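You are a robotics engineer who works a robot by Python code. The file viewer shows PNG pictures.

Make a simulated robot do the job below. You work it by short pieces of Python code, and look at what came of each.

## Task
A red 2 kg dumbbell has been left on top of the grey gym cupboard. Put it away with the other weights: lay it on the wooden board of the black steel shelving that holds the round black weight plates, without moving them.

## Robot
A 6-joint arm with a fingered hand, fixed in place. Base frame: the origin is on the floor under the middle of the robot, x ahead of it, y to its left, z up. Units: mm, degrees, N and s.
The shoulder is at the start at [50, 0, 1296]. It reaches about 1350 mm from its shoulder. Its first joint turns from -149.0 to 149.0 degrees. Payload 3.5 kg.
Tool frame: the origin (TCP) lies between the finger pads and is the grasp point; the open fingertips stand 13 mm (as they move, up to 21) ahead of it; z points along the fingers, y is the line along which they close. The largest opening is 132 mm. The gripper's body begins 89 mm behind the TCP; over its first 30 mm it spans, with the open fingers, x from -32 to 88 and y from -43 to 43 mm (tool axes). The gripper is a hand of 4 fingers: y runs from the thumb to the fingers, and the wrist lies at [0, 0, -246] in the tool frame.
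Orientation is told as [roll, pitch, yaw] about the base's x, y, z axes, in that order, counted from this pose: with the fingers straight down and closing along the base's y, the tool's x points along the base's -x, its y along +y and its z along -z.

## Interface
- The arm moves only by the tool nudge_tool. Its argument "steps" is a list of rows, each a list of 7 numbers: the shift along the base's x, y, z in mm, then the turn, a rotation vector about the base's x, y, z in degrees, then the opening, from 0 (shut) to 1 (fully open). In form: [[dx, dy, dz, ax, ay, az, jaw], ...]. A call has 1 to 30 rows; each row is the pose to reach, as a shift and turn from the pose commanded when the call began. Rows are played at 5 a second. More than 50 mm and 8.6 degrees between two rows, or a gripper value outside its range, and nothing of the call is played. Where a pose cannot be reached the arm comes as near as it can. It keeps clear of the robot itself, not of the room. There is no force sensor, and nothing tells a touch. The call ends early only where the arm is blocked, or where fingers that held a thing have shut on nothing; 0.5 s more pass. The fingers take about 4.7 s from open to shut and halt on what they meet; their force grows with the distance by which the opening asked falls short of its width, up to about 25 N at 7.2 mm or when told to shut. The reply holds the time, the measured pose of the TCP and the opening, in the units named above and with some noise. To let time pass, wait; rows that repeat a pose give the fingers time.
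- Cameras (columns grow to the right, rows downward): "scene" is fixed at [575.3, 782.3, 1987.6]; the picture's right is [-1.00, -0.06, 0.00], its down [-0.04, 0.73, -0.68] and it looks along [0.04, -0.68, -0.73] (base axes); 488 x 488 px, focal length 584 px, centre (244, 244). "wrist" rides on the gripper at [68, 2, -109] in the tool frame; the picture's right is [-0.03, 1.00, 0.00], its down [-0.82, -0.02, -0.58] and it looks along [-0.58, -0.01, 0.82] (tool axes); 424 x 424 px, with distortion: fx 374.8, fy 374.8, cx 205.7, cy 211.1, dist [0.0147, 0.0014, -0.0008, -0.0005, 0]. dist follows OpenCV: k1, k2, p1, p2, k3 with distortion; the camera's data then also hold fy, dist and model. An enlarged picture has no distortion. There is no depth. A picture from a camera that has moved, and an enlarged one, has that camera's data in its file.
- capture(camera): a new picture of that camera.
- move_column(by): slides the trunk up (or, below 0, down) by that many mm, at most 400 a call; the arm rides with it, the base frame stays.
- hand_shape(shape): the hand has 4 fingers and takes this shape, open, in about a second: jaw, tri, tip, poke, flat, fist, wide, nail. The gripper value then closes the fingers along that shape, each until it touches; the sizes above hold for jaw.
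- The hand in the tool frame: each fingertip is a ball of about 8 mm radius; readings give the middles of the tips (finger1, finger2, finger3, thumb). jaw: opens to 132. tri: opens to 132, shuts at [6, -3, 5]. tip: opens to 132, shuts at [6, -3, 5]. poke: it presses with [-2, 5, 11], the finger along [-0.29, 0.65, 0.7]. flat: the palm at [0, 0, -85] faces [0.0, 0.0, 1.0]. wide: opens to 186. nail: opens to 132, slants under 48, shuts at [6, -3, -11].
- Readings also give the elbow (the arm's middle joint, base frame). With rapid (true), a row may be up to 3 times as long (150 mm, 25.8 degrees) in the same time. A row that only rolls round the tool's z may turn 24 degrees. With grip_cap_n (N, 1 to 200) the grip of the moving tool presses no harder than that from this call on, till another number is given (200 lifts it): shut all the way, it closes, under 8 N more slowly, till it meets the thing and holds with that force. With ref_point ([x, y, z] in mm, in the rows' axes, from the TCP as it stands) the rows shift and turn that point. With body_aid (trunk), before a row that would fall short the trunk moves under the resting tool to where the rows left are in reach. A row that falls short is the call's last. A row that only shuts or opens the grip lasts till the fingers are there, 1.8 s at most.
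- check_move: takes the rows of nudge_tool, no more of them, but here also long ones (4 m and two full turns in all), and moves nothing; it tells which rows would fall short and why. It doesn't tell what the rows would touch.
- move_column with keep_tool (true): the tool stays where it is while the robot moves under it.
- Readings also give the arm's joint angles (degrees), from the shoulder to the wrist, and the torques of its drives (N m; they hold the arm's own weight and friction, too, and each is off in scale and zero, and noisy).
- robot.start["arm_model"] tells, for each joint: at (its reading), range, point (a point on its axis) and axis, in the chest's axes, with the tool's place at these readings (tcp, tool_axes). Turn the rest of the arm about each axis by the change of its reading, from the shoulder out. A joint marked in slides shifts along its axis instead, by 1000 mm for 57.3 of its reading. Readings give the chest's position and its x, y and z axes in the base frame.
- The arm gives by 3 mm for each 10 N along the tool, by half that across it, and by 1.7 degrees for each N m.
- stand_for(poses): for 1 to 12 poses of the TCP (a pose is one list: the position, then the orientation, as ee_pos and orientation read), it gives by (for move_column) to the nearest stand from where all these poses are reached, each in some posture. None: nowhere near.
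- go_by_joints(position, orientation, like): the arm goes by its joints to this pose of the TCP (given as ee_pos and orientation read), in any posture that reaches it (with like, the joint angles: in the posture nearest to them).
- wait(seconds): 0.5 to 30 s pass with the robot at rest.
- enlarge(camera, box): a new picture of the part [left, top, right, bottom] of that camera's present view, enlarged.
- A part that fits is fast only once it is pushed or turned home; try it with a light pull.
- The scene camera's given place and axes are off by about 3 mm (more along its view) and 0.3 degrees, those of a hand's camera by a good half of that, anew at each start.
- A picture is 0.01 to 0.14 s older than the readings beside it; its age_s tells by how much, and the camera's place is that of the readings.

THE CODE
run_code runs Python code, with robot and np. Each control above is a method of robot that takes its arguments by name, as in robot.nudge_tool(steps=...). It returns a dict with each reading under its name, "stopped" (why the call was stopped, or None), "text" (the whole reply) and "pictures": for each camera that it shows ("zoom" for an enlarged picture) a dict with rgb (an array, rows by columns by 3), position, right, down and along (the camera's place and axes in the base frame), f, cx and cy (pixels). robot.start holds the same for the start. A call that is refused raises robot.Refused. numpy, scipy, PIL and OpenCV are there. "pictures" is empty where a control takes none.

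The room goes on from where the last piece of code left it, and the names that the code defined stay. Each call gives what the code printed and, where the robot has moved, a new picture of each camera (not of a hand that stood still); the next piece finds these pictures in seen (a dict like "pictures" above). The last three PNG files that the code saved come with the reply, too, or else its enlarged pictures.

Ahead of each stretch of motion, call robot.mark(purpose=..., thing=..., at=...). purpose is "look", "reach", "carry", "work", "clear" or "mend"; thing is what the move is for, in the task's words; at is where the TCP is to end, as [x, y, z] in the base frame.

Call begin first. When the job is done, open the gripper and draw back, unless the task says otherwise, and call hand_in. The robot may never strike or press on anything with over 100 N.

Request:
begin()

```text
The code runs in /workdir/runs/start0.
t: 0.0
ee_pos: [203.9, -555.7, 1049.4]
orientation: [0.0, 0.0, 0.0]
width: 131.8
shape: jaw
fingertips: [[17.9, 74.9, 5.2], [-18.0, 74.6, 5.1], [-17.5, -73.8, 5.5], [17.3, -73.4, 4.9]]
joint angles: [74.5, 0.0, 3.2, 2.3, 0.0, -90.0, -164.5]
joint torques: [0.13, 0.05, 0.32, -0.02, -0.01, 0.01, -0.02]
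elbow: [174.8, -457.5, 1296.4]
trunk travel left (down, up): [-961.0, 9.0]
chest position: [-0.7, -0.5, 1296.5]
chest axes: [[1.0, 0.0, 0.0], [0.0, 1.0, 0.0], [0.0, 0.0, 1.0]]
at 0 s; pictures: scene, wrist
```

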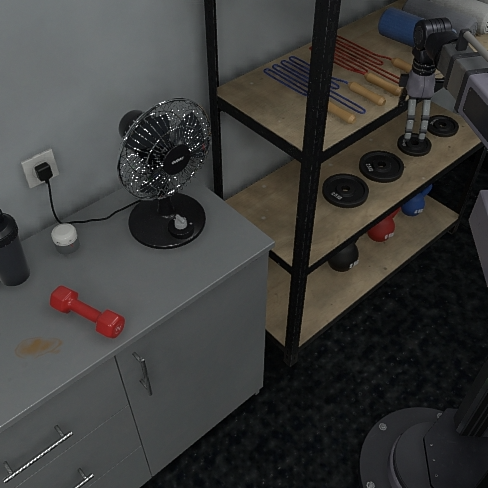

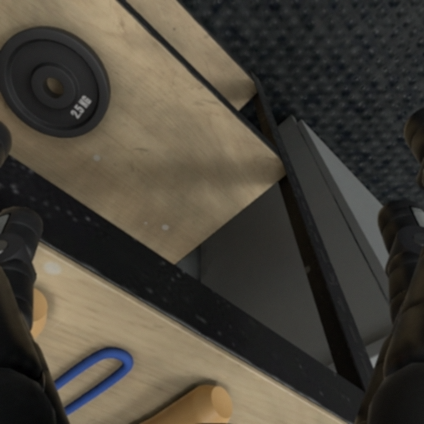

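```python
from PIL import Image
import cv2
s=robot.start
for k,v in s.items():
    if k not in('pictures','text'): print(k,v)
for c,p in s['pictures'].items():
    print(c,{k:v for k,v in p.items() if k!='rgb'})
def save(p,n,sc=1):
    im=Image.fromarray(np.asarray(p['rgb']).astype('uint8'))
    if sc!=1: im=im.resize((int(im.width*sc),int(im.height*sc)),Image.LANCZOS)
    im.save(n)
S0=s['pictures']['scene'];W0=s['pictures']['wrist']
save(S0,'s0.png',2.5);save(W0,'w0.png',2.5)
```

```text
stopped None
t 0.0
ee_pos [203.9, -555.7, 1049.4]
orientation [0.0, 0.0, 0.0]
width 131.8
shape jaw
fingertips [[17.9, 74.9, 5.2], [-18.0, 74.6, 5.1], [-17.5, -73.8, 5.5], [17.3, -73.4, 4.9]]
joint angles [74.5, 0.0, 3.2, 2.3, 0.0, -90.0, -164.5]
joint torques [0.13, 0.05, 0.32, -0.02, -0.01, 0.01, -0.02]
elbow [174.8, -457.5, 1296.4]
trunk travel left (down, up) [-961.0, 9.0]
chest position [-0.7, -0.5, 1296.5]
chest axes [[1.0, 0.0, 0.0], [0.0, 1.0, 0.0], [0.0, 0.0, 1.0]]
arm_model {'at': [74.45, 0.0, 3.22, 2.33, 0.0, -90.0, -164.45], 'range': [[-147.0, 147.0], [0.0, 0.0], [0.0, 18.0], [0.0, 18.0], [-164.0, 164.0], [-115.0, 115.0], [-172.0, 172.0]], 'point': [[50.0, 0.0, -110.0], [50.0, 0.0, 0.0], [161.6, -401.0, 0.0], [177.8, -459.4, 0.0], [177.8, -459.4, 0.0], [204.6, -555.8, 0.0], [204.6, -555.8, -65.0]], 'axis': [[0.0, 0.0, -1.0], [0.0, 0.0, 0.0], [0.268, -0.9634, 0.0], [0.268, -0.9634, 0.0], [0.268, -0.9634, 0.0], [-0.9634, -0.268, 0.0], [-0.0001, 0.0, -1.0]], 'slides': [False, False, True, True, False, False, False], 'tcp': [204.6, -555.8, -246.3], 'tool_axes': [[-1.0, 0.0, 0.0001], [0.0, 1.0, 0.0], [-0.0001, 0.0, -1.0]]}
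scene {'position': array([ 575.3,  782.3, 1987.6]), 'right': array([-0.9984, -0.0561,  0.    ]), 'down': array([-0.0411,  0.7319, -0.6801]), 'along': array([ 0.0381, -0.6791, -0.7331]), 'f': 584.5, 'cx': 244.0, 'cy': 244.0, 'age_s': 0.037}
wrist {'position': array([ 136.1, -553.9, 1159.7]), 'right': array([0.0267, 0.9997, 0.0023]), 'down': array([ 0.8152, -0.0231,  0.5788]), 'along': array([ 0.5786, -0.0135, -0.8156]), 'f': 374.8, 'cx': 205.7, 'cy': 211.1, 'fy': 374.8, 'dist': array([ 0.0147,  0.0014, -0.0008, -0.0005,  0.    ]), 'model': 'radial', 'age_s': 0.023}
at 0 s; pictures: s0.png, w0.png
```

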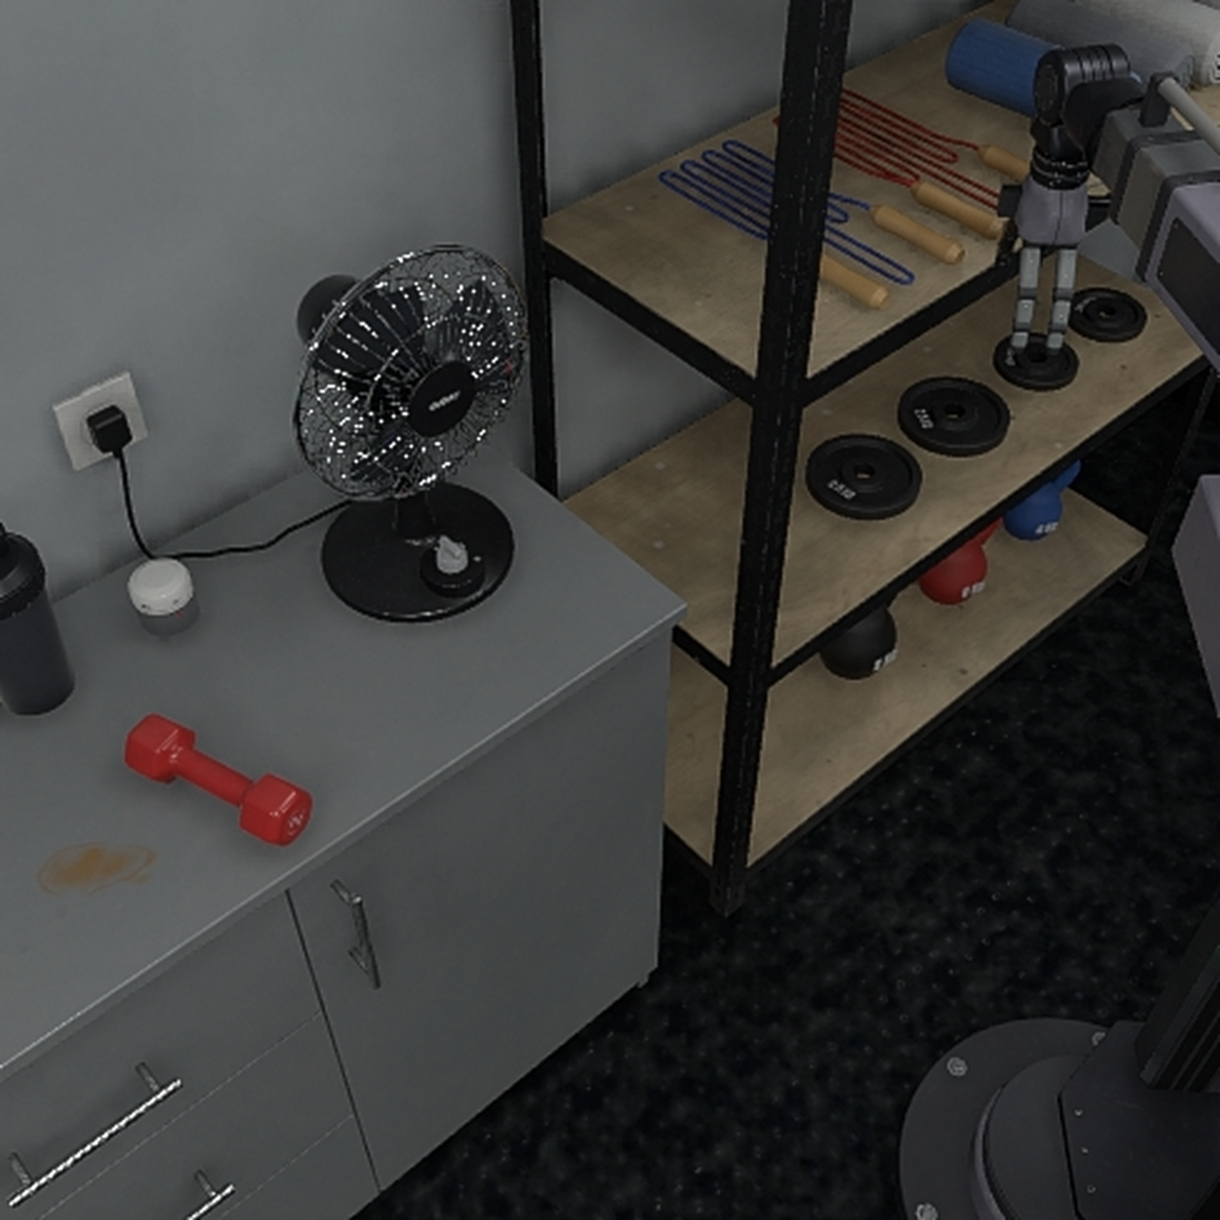

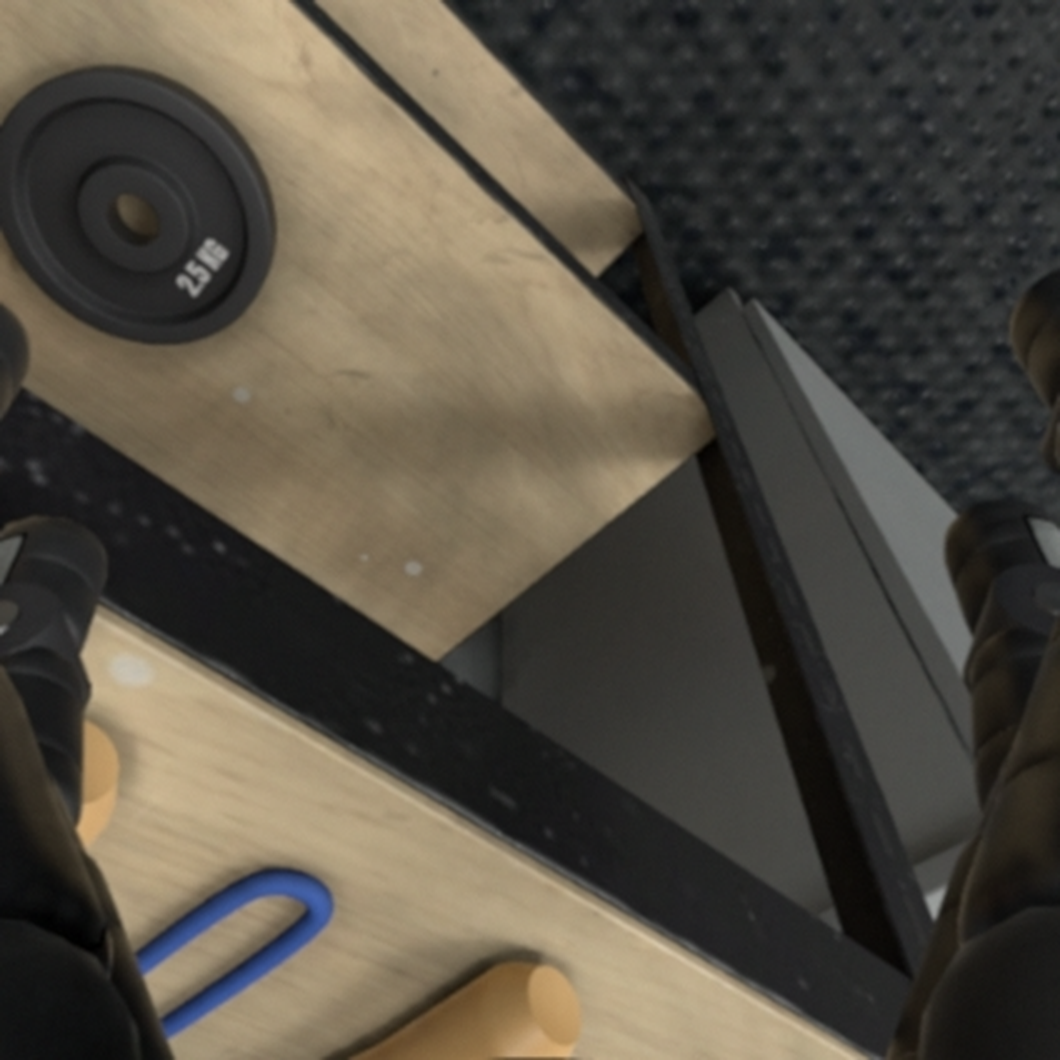

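```python
Z={}
def zoom(cam,box,name,sc=2):
    r=robot.enlarge(camera=cam,box=box); p=r['pictures']['zoom']; Z[name]=p; save(p,name+'.png',sc)
    print(name,p['rgb'].shape,{k:v for k,v in p.items() if k!='rgb'})
    return p
zoom('scene',[40,265,135,360],'zd')
zoom('scene',[230,130,390,290],'zs')
zoom('scene',[220,270,360,410],'zb')
```

```text
zd (488, 488, 3) {'position': array([ 575.3,  782.3, 1987.6]), 'right': array([-0.9984, -0.0561,  0.    ]), 'down': array([-0.0411,  0.7319, -0.6801]), 'along': array([ 0.0381, -0.6791, -0.7331]), 'f': 3002.5, 'cx': 1047.9, 'cy': -107.9, 'age_s': 0.037}
zs (488, 488, 3) {'position': array([ 575.3,  782.3, 1987.6]), 'right': array([-0.9984, -0.0561,  0.    ]), 'down': array([-0.0411,  0.7319, -0.6801]), 'along': array([ 0.0381, -0.6791, -0.7331]), 'f': 1782.7, 'cx': 42.7, 'cy': 347.7, 'age_s': 0.037}
zb (488, 488, 3) {'position': array([ 575.3,  782.3, 1987.6]), 'right': array([-0.9984, -0.0561,  0.    ]), 'down': array([-0.0411,  0.7319, -0.6801]), 'along': array([ 0.0381, -0.6791, -0.7331]), 'f': 2037.4, 'cx': 83.7, 'cy': -90.6, 'age_s': 0.037}
at 0 s; pictures: zd.png, zs.png, zb.png
```

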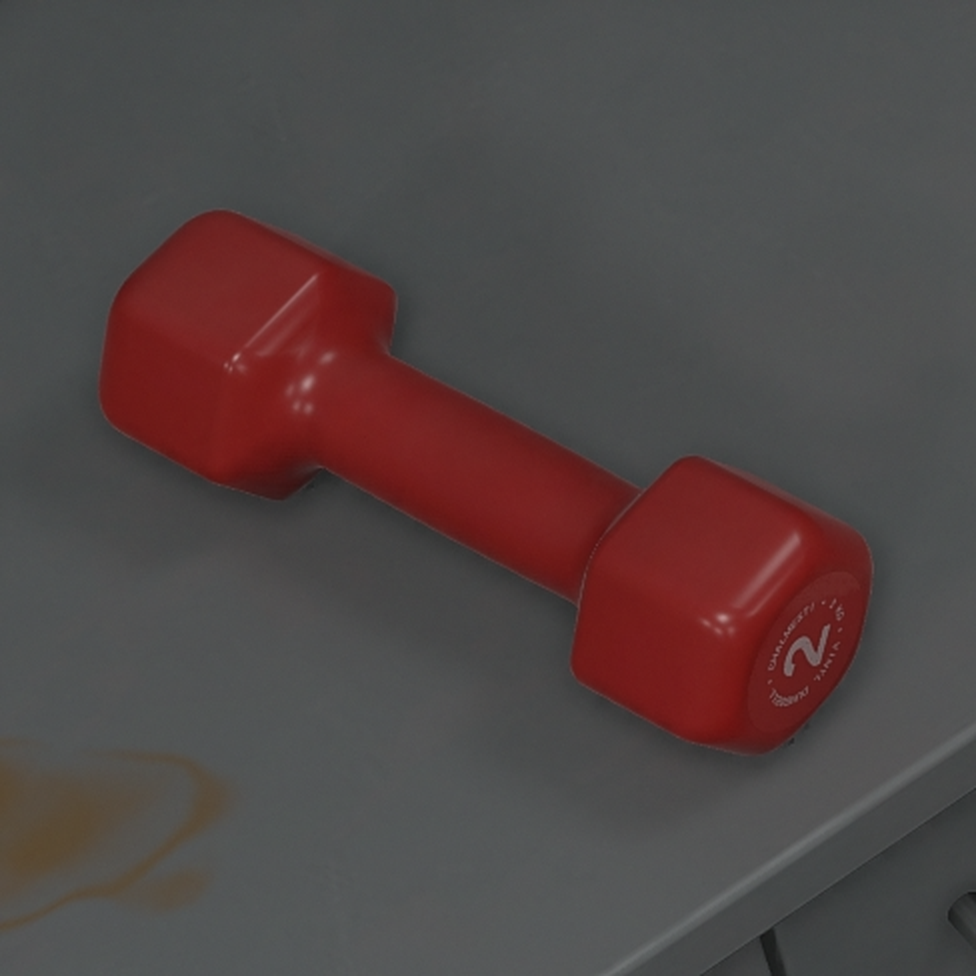

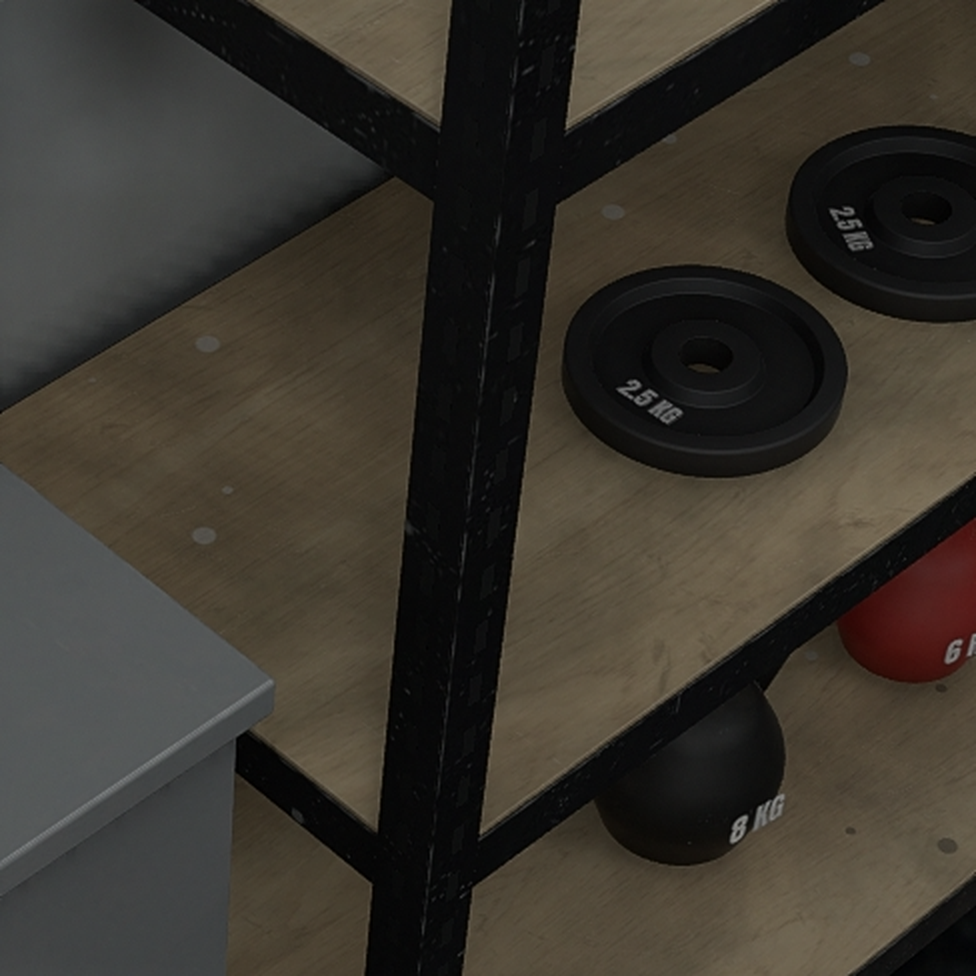

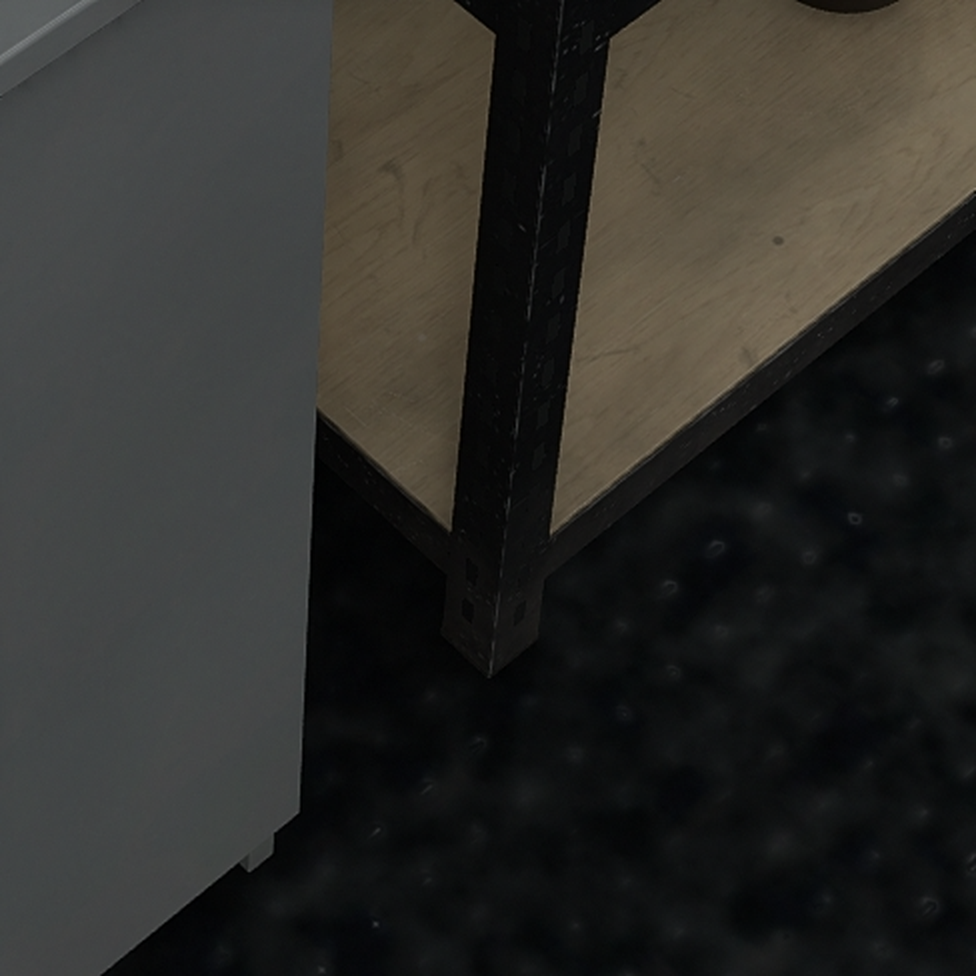

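```python
def ray(p,u,v,sc=1):
    u=u/sc;v=v/sc
    x=(u-p['cx'])/p['f'];y=(v-p['cy'])/p.get('fy',p['f'])
    if 'dist' in p and p['dist'] is not None:
        K=np.array([[p['f'],0,p['cx']],[0,p.get('fy',p['f']),p['cy']],[0,0,1]])
        x,y=cv2.undistortPoints(np.array([[[u,v]]],float),K,np.array(p['dist'],float))[0,0]
    d=np.array(p['along'])+x*np.array(p['right'])+y*np.array(p['down'])
    return np.array(p['position'],float),d/np.linalg.norm(d)
def onz(r,z):
    o,d=r; return o+d*(z-o[2])/d[2]
def tri(*rs):
    A=np.zeros((3,3));b=np.zeros(3)
    for o,d in rs:
        M=np.eye(3)-np.outer(d,d);A+=M;b+=M@o
    X=np.linalg.solve(A,b)
    return X,[float(np.linalg.norm(np.cross(X-o,d))) for o,d in rs]
def proj(p,X):
    d=np.array(X,float)-p['position']; z=d@p['along']
    return np.array([p['cx']+p['f']*(d@p['right'])/z,p['cy']+p.get('fy',p['f'])*(d@p['down'])/z])
def onvert(r,xy):
    o,d=r; t=((np.array(xy[:2])-o[:2])@d[:2])/(d[:2]@d[:2]); return o+t*d
np.set_printoptions(precision=1,suppress=True)
zs,zb,zd=Z['zs'],Z['zb'],Z['zd']
print('spot1',tri(ray(zs,204,536,2),ray(W0,413,568,2.5)))
print('spot small',tri(ray(zs,228,490,2),ray(W0,364,557,2.5)))
print('spot?',tri(ray(zs,208,344,2),ray(W0,242,395,2.5)))
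print('plate hole',tri(ray(zs,706,354,2),ray(W0,133,217,2.5)))
print('label',tri(ray(zs,650,402,2),ray(W0,203,267,2.5)))
foot=onz(ray(zb,490,679,2),0);print('post foot',foot, onz(ray(zb,441,636,2),0), onz(ray(zb,539,636,2),0))
cf=onz(ray(zb,250,872,2),0);print('cup foot',cf,onz(ray(zb,273,853,2),0))
print('rope loop',tri(ray(S0,911,279,2.5),ray(W0,318,890,2.5)))
print('handle end',tri(ray(S0,880,298,2.5),ray(W0,553,1005,2.5)))
```

```text
spot1 (array([ 587.2, -645.5,  579. ]), [2.5722381830693717, 2.5722381830693815])
spot small (array([ 574.8, -682.5,  579.8]), [2.6618167967718427, 2.6618167967719804])
spot? (array([ 539.6, -817.7,  506. ]), [72.57741373173123, 72.57741373173134])
plate hole (array([ 301.7, -779.8,  610.2]), [2.9032558808306193, 2.903255880830651])
label (array([ 335. , -748.9,  600. ]), [2.0609422197470937, 2.060942219747176])
post foot [ 462.8 -417.1    0. ] [ 490.3 -443.2    0. ] [ 435.4 -446.2    0. ]
cup foot [ 591.1 -291.6    0. ] [ 579.2 -303.5    0. ]
rope loop (array([ 316.7, -603.6, 1044.4]), [5.483041581010067, 5.4830415810103075])
handle end (array([ 354.7, -554.2, 1051.2]), [6.628739807419471, 6.62873980741921])
at 0 s; pictures: none, as the robot has not moved
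```

```python
zB=579
for n,(u,v) in dict(f1=(480,838),f2=(976,474),s1=(378,833),s2=(250,730),b1=(0,412),b2=(388,177)).items():
    print(n,onz(ray(zs,u,v,2),zB))
for n,(u,v) in dict(f1=(295,0),f2=(700,395),s1=(712,440),s2=(440,660)).items():
    print('w',n,onz(ray(W0,u,v,2.5),zB))
print('far front',onz(ray(S0,1203,355,2.5),zB))
# post corner line
for (u,v) in [(524,10),(490,370),(455,690),(425,950)]:
    print('post',onvert(ray(zs,u,v,2),foot))
```

```text
f1 [ 438.1 -433.1  579. ]
f2 [ 149.7 -723.5  579. ]
s1 [ 491.  -433.6  579. ]
s2 [ 559.3 -502.3  579. ]
b1 [ 710.7 -744.3  579. ]
b2 [ 485.  -972.9  579. ]
w f1 [ 195.5 -672.5  579. ]
w f2 [ 439.4 -432.3  579. ]
w s1 [ 475.5 -420.6  579. ]
w s2 [ 683.1 -629.8  579. ]
far front [ -249.8 -1119.6   579. ]
post [ 463.8 -417.2 1113.6]
post [ 461.4 -417.   917.8]
post [ 461.1 -417.   707.8]
post [ 461.6 -417.   504.7]
at 0 s; pictures: none, as the robot has not moved
```

```python
zoom('scene',[340,0,488,148],'zh')
zoom('scene',[190,0,400,210],'zu')
zoom('scene',[300,200,488,388],'zr')
```

```text
zh (488, 488, 3) {'position': array([ 575.3,  782.3, 1987.6]), 'right': array([-1. , -0.1,  0. ]), 'down': array([-0. ,  0.7, -0.7]), 'along': array([ 0. , -0.7, -0.7]), 'f': 1927.3, 'cx': -316.5, 'cy': 804.5, 'age_s': 0.037}
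zu (488, 488, 3) {'position': array([ 575.3,  782.3, 1987.6]), 'right': array([-1. , -0.1,  0. ]), 'down': array([-0. ,  0.7, -0.7]), 'along': array([ 0. , -0.7, -0.7]), 'f': 1358.3, 'cx': 125.5, 'cy': 567.0, 'age_s': 0.037}
zr (488, 488, 3) {'position': array([ 575.3,  782.3, 1987.6]), 'right': array([-1. , -0.1,  0. ]), 'down': array([-0. ,  0.7, -0.7]), 'along': array([ 0. , -0.7, -0.7]), 'f': 1517.2, 'cx': -145.4, 'cy': 114.2, 'age_s': 0.037}
at 0 s; pictures: zh.png, zu.png, zr.png
```

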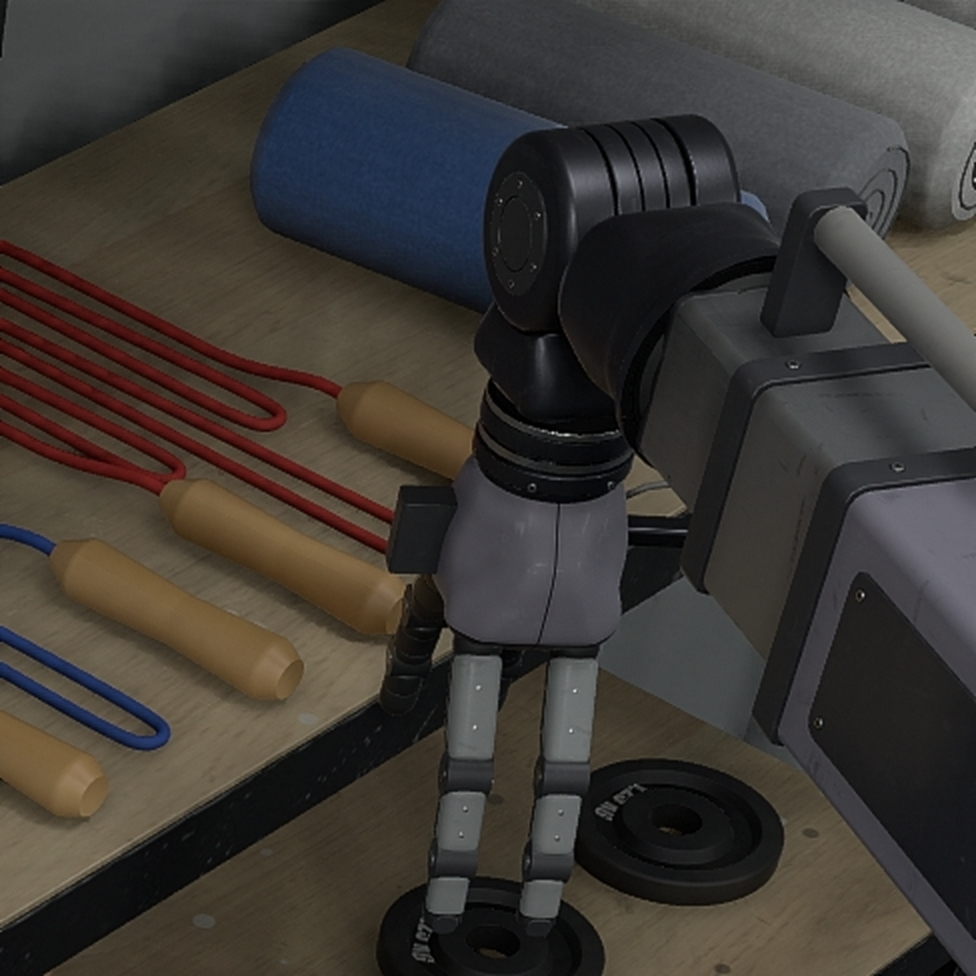

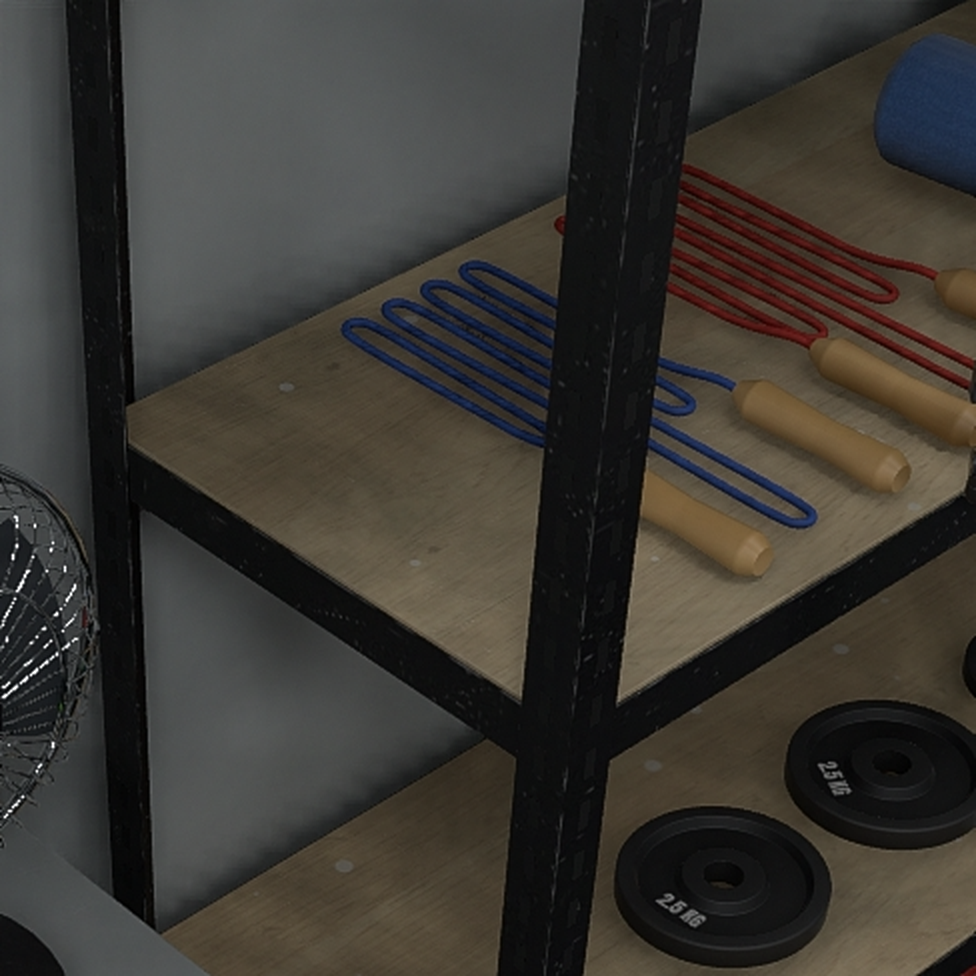

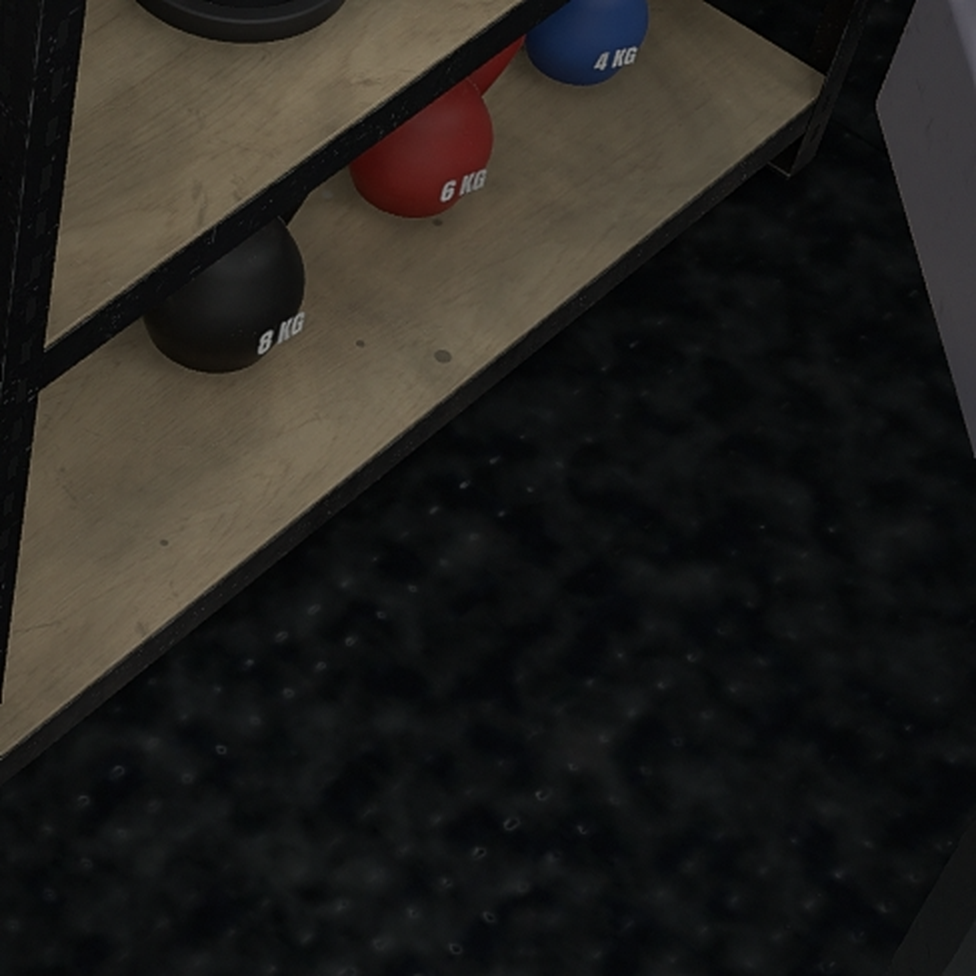

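```python
np.set_printoptions(precision=2,suppress=True)
U=np.array([-1,-1,0])/2**.5;Wd=np.array([1,-1,0])/2**.5
SH=np.array([50.,0,0])
def uw(X): X=np.array(X)-SH; return np.array([X@U,X@Wd,X[2]]).round(1)
def fuw(u,w,z): return SH+u*U+w*Wd+np.array([0,0,z])
def onw(r,w):
    o,d=r; return o+d*(w-(o-SH)@Wd)/(d@Wd)
def onu(r,w):
    o,d=r; return o+d*(w-(o-SH)@U)/(d@U)
print('post',uw(foot),uw(onz(ray(zb,441,636,2),0)), uw(onz(ray(zb,539,636,2),0)))
print('cup foot',uw(cf),uw(onz(ray(zb,273,853,2),0)))
zu=Z['zu']
for n,(u,v) in dict(top=(622,706),bot=(612,757),top2=(965,505),bot2=(965,553)).items():
    print(n,uw(onw(ray(zu,u,v,2),583)))
print('w up edge',[uw(onz(ray(W0,u,v,2.5),1035)) for u,v in[(105,602),(890,1058)]])
print('plate',uw([301.7,-779.8,610]))
for z in (800,850,880,900,920,950):
    print(z,'corner',uw(onz(ray(zs,272,682,2),z)),'edge',uw(onz(ray(S0,0,1067,2.5),z)),'back',uw(onz(ray(S0,60,600,2.5),z)),'db',onz(ray(zd,470,470,2),z+30))
for z in (20,40,60,80):
    print(z,'door bottom',uw(onz(ray(zb,300,811,2),z)),uw(onz(ray(W0,757,301,2.5),z)),uw(onz(ray(W0,745,305,2.5),z)))
print(tri(ray(zb,300,811,2),ray(W0,757,301,2.5)))
zoom('wrist',[250,90,424,264],'zw1'); zoom('wrist',[300,300,424,424],'zw2')
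zoom('scene',[0,80,290,370],'zc')
```

```text
post [  3.1 586.9   0. ] [  2.  624.7   0. ] [ 43.  588.1   0. ]
cup foot [-176.5  588.8    0. ] [-159.6  588.9    0. ]
top [  37.7  583.  1034.5]
bot [ 34.5 583.  999.7]
top2 [ 346.7  583.  1027.7]
bot2 [359.3 583.  986.5]
w up edge [array([ 310.1,  576.3, 1035. ]), array([  74.6,  574.5, 1035. ])]
plate [373.4 729.4 610. ]
800 corner [-121.4  589.3  800. ] edge [-938.2  589.7  800. ] back [-637.8 1060.   800. ] db [1008.94  -46.27  830.  ]
850 corner [-155.2  556.9  850. ] edge [-937.6  557.2  850. ] back [-649.8 1007.8  850. ] db [990.21 -10.49 880.  ]
880 corner [-175.5  537.4  880. ] edge [-937.2  537.7  880. ] back [-657.1  976.4  880. ] db [978.97  10.99 910.  ]
900 corner [-189.   524.4  900. ] edge [-937.   524.7  900. ] back [-661.9  955.5  900. ] db [971.48  25.3  930.  ]
920 corner [-202.5  511.4  920. ] edge [-936.8  511.7  920. ] back [-666.7  934.6  920. ] db [963.98  39.62 950.  ]
950 corner [-222.8  492.   950. ] edge [-936.4  492.2  950. ] back [-674.   903.2  950. ] db [952.75  61.09 980.  ]
20 door bottom [-139.5  589.7   20. ] [-208.9  569.1   20. ] [-202.   582.9   20. ]
40 door bottom [-147.5  581.9   40. ] [-199.4  567.1   40. ] [-192.6  580.6   40. ]
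60 door bottom [-155.5  574.    60. ] [-189.9  565.    60. ] [-183.3  578.3   60. ]
80 door bottom [-163.5  566.2   80. ] [-180.5  563.    80. ] [-173.9  576.    80. ]
(array([ 567.02, -274.96,   98.65]), [1.1079937255950711, 1.1079937255951333])
zw1 (424, 424, 3) {'position': array([ 136.1, -553.9, 1159.7]), 'right': array([0.03, 1.  , 0.  ]), 'down': array([ 0.82, -0.02,  0.58]), 'along': array([ 0.58, -0.01, -0.82]), 'f': 915.0, 'cx': -107.4, 'cy': 294.9, 'age_s': 0.023}
zw2 (424, 424, 3) {'position': array([ 136.1, -553.9, 1159.7]), 'right': array([0.03, 1.  , 0.  ]), 'down': array([ 0.82, -0.02,  0.58]), 'along': array([ 0.58, -0.01, -0.82]), 'f': 1287.2, 'cx': -322.5, 'cy': -304.3, 'age_s': 0.023}
zc (488, 488, 3) {'position': array([ 575.3,  782.3, 1987.6]), 'right': array([-1.  , -0.06,  0.  ]), 'down': array([-0.04,  0.73, -0.68]), 'along': array([ 0.04, -0.68, -0.73]), 'f': 983.6, 'cx': 410.6, 'cy': 276.0, 'age_s': 0.037}
at 0 s; pictures: zw1.png, zw2.png, zc.png
```

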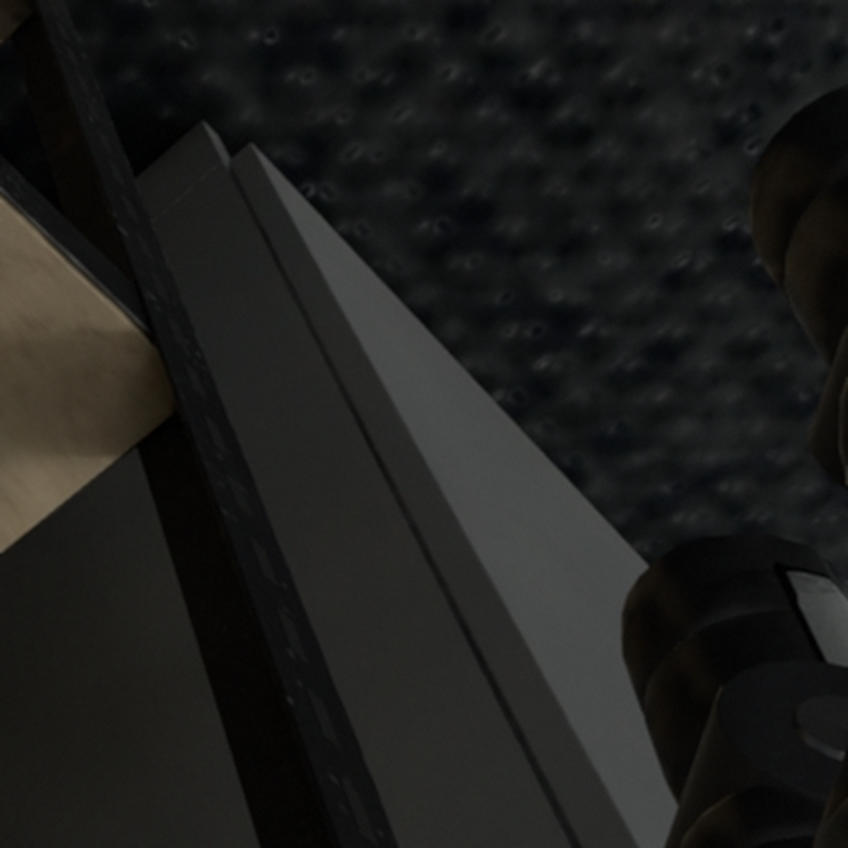

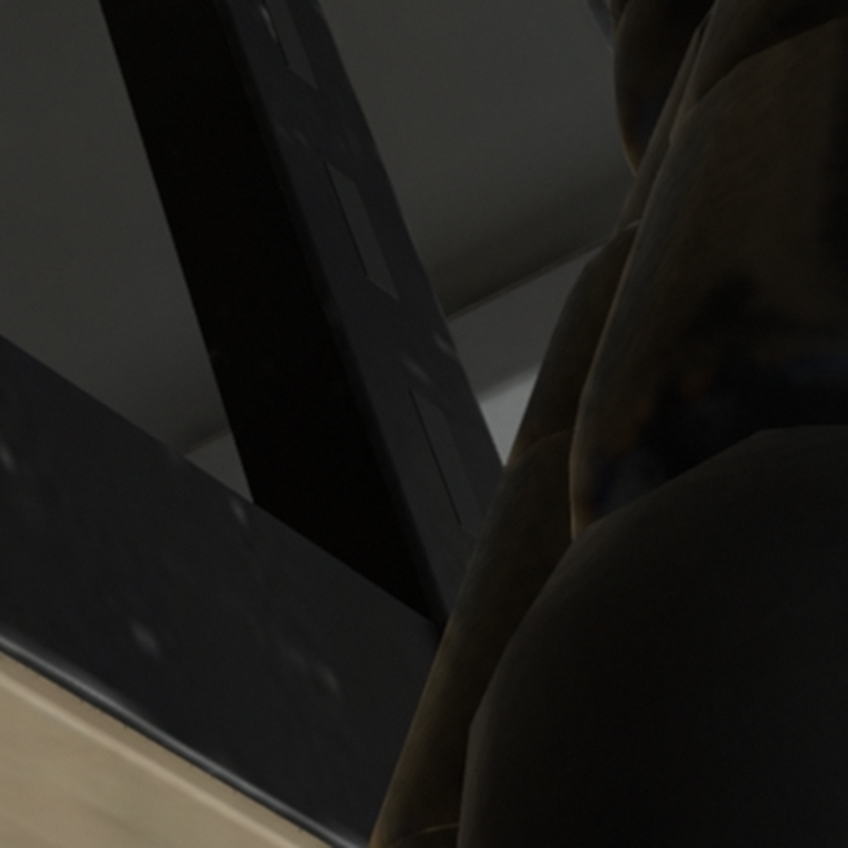

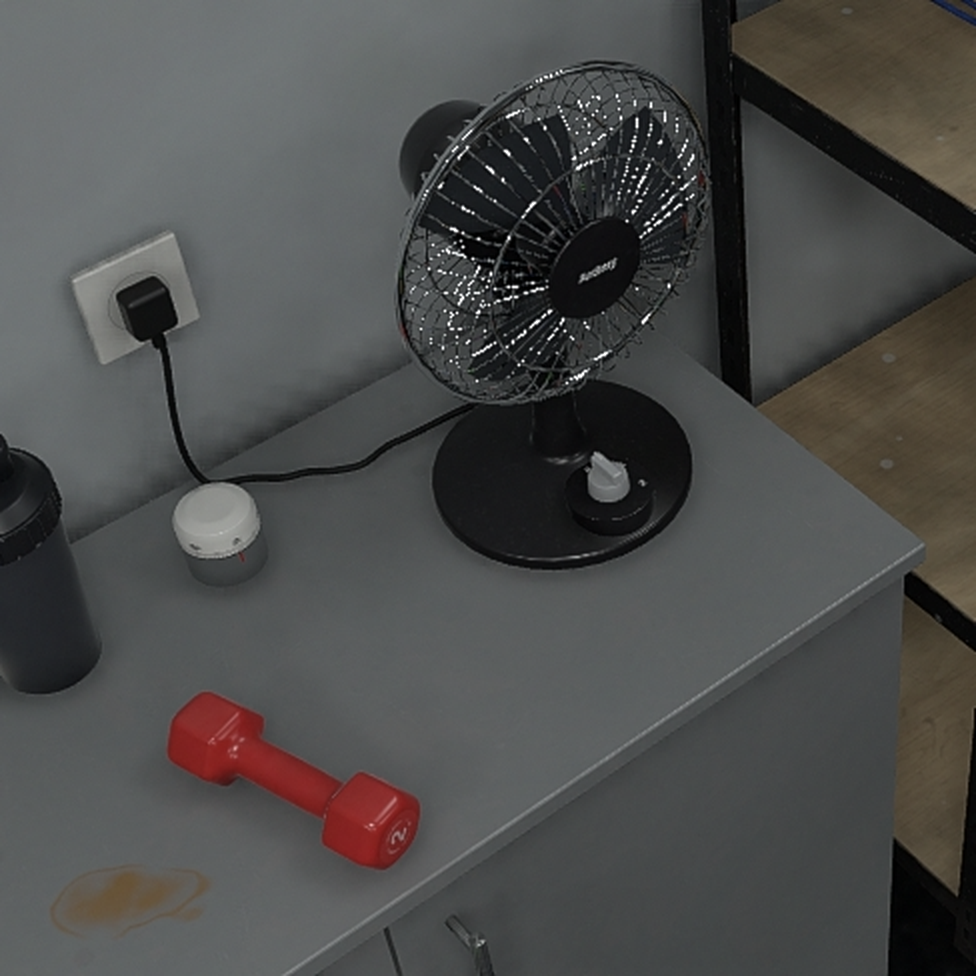

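```python
zh=Z['zh']
a=np.array([0.268,-0.9634,0]);n=np.array([0.9634,0.268,0])
def onlat(r,l):
    o,d=r;X=o+d*(l-(o-SH)@n)/(d@n);return np.array([(X-SH)@a,l,X[2]-1296])
for nm,(u,v) in dict(holdertop=(828,192),rod=(835,228),holderbase=(803,335),screw1=(793,365),screw2=(897,467),wristtop=(625,125),collar=(680,208)).items():
    print(nm,onlat(ray(zh,u,v,2),0))
def onh(r,h):
    X=onz(r,1296+h);return np.array([(X-SH)@a,(X-SH)@n,h])
print('pitch hub',onh(ray(zh,516,232,2),0))
for h in (45,50,55,60,65):print(h,onh(ray(zh,745,380,2),h),onh(ray(zh,840,485,2),h),onh(ray(zh,690,585,2),-h),onh(ray(zh,762,735,2),-h))
zt=912
L=[onz(ray(zd,u,v,2),zt) for u,v in[(218,212),(318,272),(232,362),(127,298)]]
R=[onz(ray(zd,u,v,2),zt) for u,v in[(690,459),(799,528),(720,622),(603,552)]]
print(np.array(L),np.array(R));l=np.mean(L,0);r=np.mean(R,0);print(l,r,(l+r)/2,np.linalg.norm(l-r),np.degrees(np.arctan2(*(l-r)[[1,0]])))
print('endcap',onz(ray(zd,806,652,2),881))
for st in ([[0,0,-30,0,0,0,1]],[[0,0,-60,0,0,0,1]],[[0,0,-170,0,0,0,1]],[[190,212,0,0,0,-20,1],[786,545,0,0,0,-35,1]]):
    print(robot.check_move(steps=st)['text'])
print(robot.stand_for(poses=[[990,-10,875,0,0,-35]])['text'])
print(robot.stand_for(poses=[[990,-10,875,0,0,-35],[990,-10,935,0,0,-35]])['text'])
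```

```text
holdertop [444.61   0.    88.3 ]
rod [435.2   0.   80.7]
holderbase [435.37   0.    43.05]
screw1 [435.99   0.    31.88]
screw2 [365.25   0.    34.94]
wristtop [575.21   0.    48.38]
collar [527.03   0.    41.49]
pitch hub [595.83  20.92   0.  ]
45 [409.7   33.83  45.  ] [344.33  33.5   45.  ] [429.04  19.46 -45.  ] [340.87  35.83 -45.  ]
50 [401.79  39.1   50.  ] [336.92  38.77  50.  ] [436.11  14.74 -50.  ] [347.34  31.21 -50.  ]
55 [393.88  44.37  55.  ] [329.52  44.05  55.  ] [443.18  10.01 -55.  ] [353.82  26.6  -55.  ]
60 [385.98  49.65  60.  ] [322.12  49.32  60.  ] [450.26   5.29 -60.  ] [360.29  21.98 -60.  ]
65 [378.07  54.92  65.  ] [314.72  54.6   65.  ] [457.33   0.56 -65.  ] [366.77  17.37 -65.  ]
[[1053.37  -56.4   912.  ]
 [1026.01  -40.47  912.  ]
 [1038.69  -14.11  912.  ]
 [1067.26  -30.67  912.  ]] [[930.34   6.72 912.  ]
 [902.47  23.86 912.  ]
 [914.49  49.46 912.  ]
 [943.92  32.62 912.  ]]
[1046.33  -35.41  912.  ] [922.81  28.16 912.  ] [984.57  -3.62 912.  ] 138.92701493249373 -27.234961902947322
endcap [903.54  35.21 881.  ]
would fall short: row 1 (row 1: the arm can't take that pose from this posture; short by 30.0 mm and 0.0 degrees; no clear posture reaches the last pose from here; with body_aid the robot looks for a place from which the rows are in reach)
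fingertips at the last pose, as now bent (base frame): [[187.0, -482.0, 1015.0], [223.0, -482.0, 1015.0], [223.0, -630.0, 1015.0], [187.0, -630.0, 1015.0]]
would fall short: row 1 (row 1: the arm can't take that pose from this posture; short by 60.0 mm and 0.0 degrees; no clear posture reaches the last pose from here; with body_aid the robot looks for a place from which the rows are in reach)
fingertips at the last pose, as now bent (base frame): [[187.0, -482.0, 985.0], [223.0, -482.0, 985.0], [223.0, -630.0, 985.0], [187.0, -630.0, 985.0]]
would fall short: row 1 (row 1: the arm can't take that pose from this posture; short by 169.0 mm and 0.0 degrees; no clear posture reaches the last pose from here; with body_aid the robot looks for a place from which the rows are in reach)
fingertips at the last pose, as now bent (base frame): [[187.0, -482.0, 875.0], [223.0, -482.0, 875.0], [223.0, -630.0, 875.0], [187.0, -630.0, 875.0]]
would fall short: row 2 (row 2: the arm can't take that pose from this posture; short by 219.0 mm and 5.0 degrees; another posture of the arm reaches the last pose; with body_aid the robot looks for a place from which the rows are in reach)
fingertips at the last pose, as now bent (base frame): [[1018.0, 60.0, 1045.0], [1048.0, 40.0, 1045.0], [963.0, -82.0, 1045.0], [933.0, -61.0, 1045.0]]
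by: None
by: None
at 0 s; pictures: scene, wrist
```

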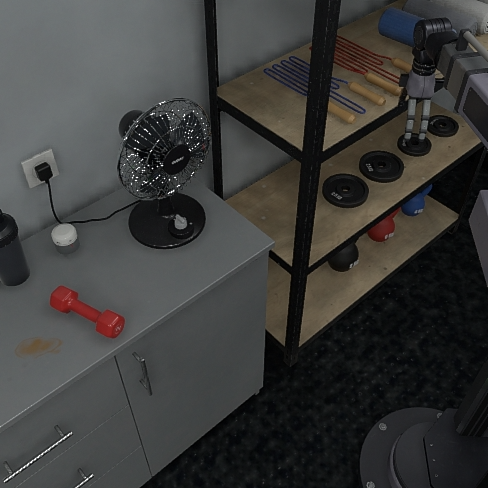

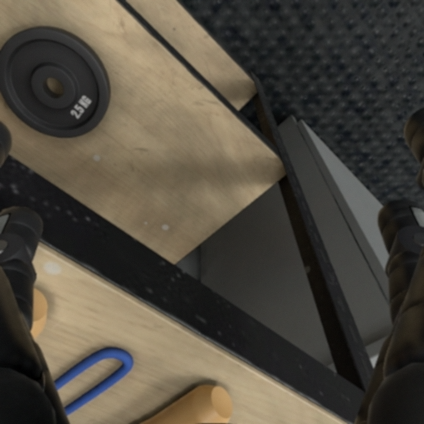

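```python
from scipy.spatial.transform import Rotation as Rot
from scipy.interpolate import PchipInterpolator as PC
R0=np.diag([-1.,1,-1])
P0=np.array([204.6,-555.8,1049.8])
def pol(b,r): return SH[:2]+r*np.array([np.cos(np.radians(b)),np.sin(np.radians(b))])
def dens(B,Rr,n=400):
    b=np.linspace(B[0],B[-1],n);o=np.argsort(B);r=PC(np.array(B)[o],np.array(Rr)[o])(b)
    return b,r,np.array([pol(*x) for x in zip(b,r)])
b,r,xy=dens([-74.45,-68,-58,-45,-30,-15,-6,-0.2],[577,520,488,484,495,590,740,935])
sl=np.r_[0,np.cumsum(np.linalg.norm(np.diff(xy,axis=0),axis=1))];print(sl[-1])
N=28
ss=np.linspace(0,sl[-1],N+1)[1:]
rows=[[np.interp(q,sl,xy[:,0])-P0[0],np.interp(q,sl,xy[:,1])-P0[1],0,0,0,-27*min(1,q/300),1] for q in ss]
print(robot.check_move(steps=rows)['text'])
for rw in rows: print(uw(P0+rw[:3]),rw[5])
```

```text
982.1120695586935
every row is in reach
fingertips at the last pose, as now bent (base frame): [[1003.0, 71.0, 1045.0], [1035.0, 54.0, 1045.0], [967.0, -77.0, 1045.0], [935.0, -61.0, 1045.0]]
[ 250.5  491.1 1049.8] -3.1567887950100864
[ 217.   480.9 1049.8] -6.313577590020173
[ 182.2  476.6 1049.8] -9.47036638503026
[ 147.2  473.9 1049.8] -12.627155180040345
[ 112.2  475.1 1049.8] -15.783943975050432
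[  77.4  479.8 1049.8] -18.94073277006052
[  42.5  482.8 1049.8] -22.097521565070604
[   7.4  484.  1049.8] -25.25431036008069
[ -27.6  483.8 1049.8] -27
[ -62.7  482.9 1049.8] -27
[ -97.7  480.9 1049.8] -27
[-132.6  477.7 1049.8] -27
[-167.6  479.8 1049.8] -27
[-201.9  487.  1049.8] -27
[-235.8  495.9 1049.8] -27
[-269.7  504.9 1049.8] -27
[-303.8  513.1 1049.8] -27
[-337.2  523.9 1049.8] -27
[-370.   536.4 1049.8] -27
[-402.5  549.6 1049.8] -27
[-435.   562.8 1049.8] -27
[-467.5  575.8 1049.8] -27
[-499.7  589.8 1049.8] -27
[-531.4  604.7 1049.8] -27
[-563.1  619.8 1049.8] -27
[-594.8  634.8 1049.8] -27
[-626.7  649.4 1049.8] -27
[-658.8  663.4 1049.8] -27
at 0 s; pictures: scene, wrist
```

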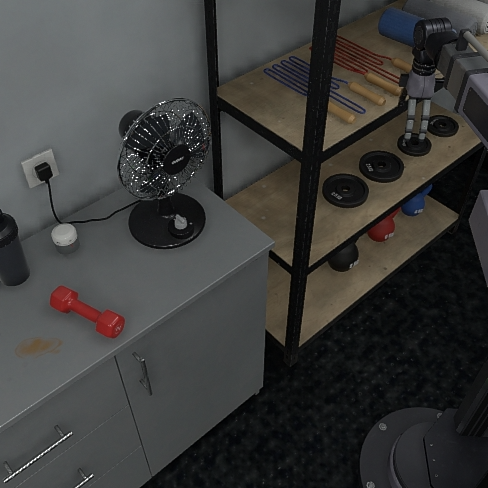

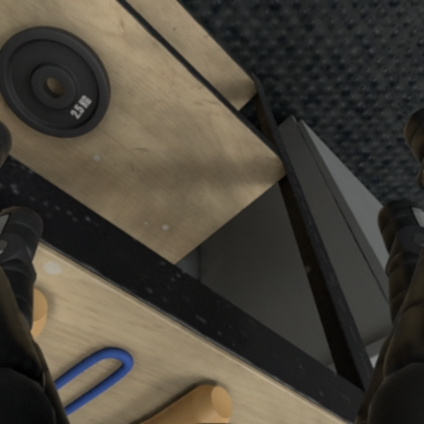

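```python
def ease(N,ra=3,rb=3):
    v=np.ones(N)
    for i in range(ra): v[i]=min(v[i],(i+1)/(ra+1))
    for i in range(rb): v[-1-i]=min(v[-1-i],(i+1)/(rb+1))
    return np.cumsum(v)/v.sum()
b,r,xy=dens([-74.45,-69,-58,-45,-30,-15,-6,-0.9],[577,520,487,483,495,590,725,860])
sl=np.r_[0,np.cumsum(np.linalg.norm(np.diff(xy,axis=0),axis=1))]
ss=ease(26)*sl[-1]
rows=[[float(np.interp(q,sl,xy[:,0])-P0[0]),float(np.interp(q,sl,xy[:,1])-P0[1]),0,0,0,float(-27*min(1,q/230)),float(np.interp(q,[0,300],[1,0.65]))] for q in ss]
c=robot.check_move(steps=rows)['text'];print(c)
if c.startswith('every'):
    robot.mark(purpose='reach',thing='red dumbbell',at=[985,-4,875])
    r1=robot.nudge_tool(steps=rows);print(r1['text'])
    CMD=P0+rows[-1][:3];print(CMD)
```

```text
would fall short: row 8, 9 (row 8: joint 2, 3 at its end (1 is at the shoulder); short by 40.0 mm and 1.0 degrees; another posture of the arm reaches the last pose; with body_aid the robot looks for a place from which the rows are in reach)
fingertips at the last pose, as now bent (base frame): [[927.0, 61.0, 1045.0], [960.0, 44.0, 1045.0], [892.0, -88.0, 1045.0], [860.0, -71.0, 1045.0]]
at 0 s; pictures: scene, wrist
```

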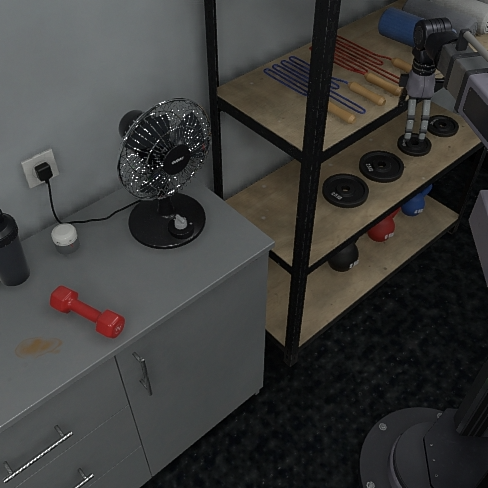

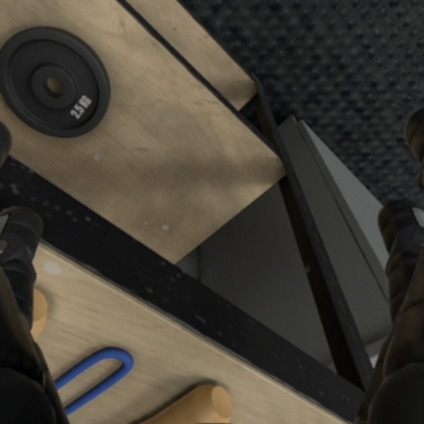

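```python
def mk(rm,N=26):
    b,r,xy=dens([-74.45,-69,-58,-45,-30,-15,-6,-0.9],[577,530,rm+6,rm,rm+12,590,725,860])
    sl=np.r_[0,np.cumsum(np.linalg.norm(np.diff(xy,axis=0),axis=1))]
    ss=ease(N)*sl[-1]
    return [[float(np.interp(q,sl,xy[:,0])-P0[0]),float(np.interp(q,sl,xy[:,1])-P0[1]),0,0,0,float(-30*min(1,q/230)+3*np.clip((q-450)/300,0,1)),float(np.interp(q,[0,250],[1,0.65]))] for q in ss]
for rm in (484,486,488,490,493,496):
    for N in (24,26,28):
        print(rm,N,robot.check_move(steps=mk(rm,N))['text'].split('\n')[0][:130])
```

```text
484 24 would fall short: row 8 (row 8: joint 2, 3 at its end (1 is at the shoulder); short by 33.0 mm and 0.0 degrees; another posture of
484 26 would fall short: row 9, 23 (row 9: joint 2, 3 at its end (1 is at the shoulder); short by 40.0 mm and 0.0 degrees; another postur
484 28 would fall short: row 9 (row 9: joint 2, 3 at its end (1 is at the shoulder); short by 24.0 mm and 0.0 degrees; another posture of
486 24 every row is in reach
486 26 would fall short: row 23 (row 23: the arm can't take that pose from this posture; short by 10.0 mm and 0.0 degrees; another postur
486 28 every row is in reach
488 24 every row is in reach
488 26 would fall short: row 23 (row 23: the arm can't take that pose from this posture; short by 10.0 mm and 0.0 degrees; another postur
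488 28 every row is in reach
490 24 every row is in reach
490 26 would fall short: row 23 (row 23: the arm can't take that pose from this posture; short by 10.0 mm and 0.0 degrees; another postur
490 28 every row is in reach
493 24 every row is in reach
493 26 every row is in reach
493 28 every row is in reach
496 24 every row is in reach
496 26 would fall short: row 23 (row 23: the arm can't take that pose from this posture; short by 10.0 mm and 0.0 degrees; another postur
496 28 every row is in reach
at 0 s; pictures: scene, wrist
```

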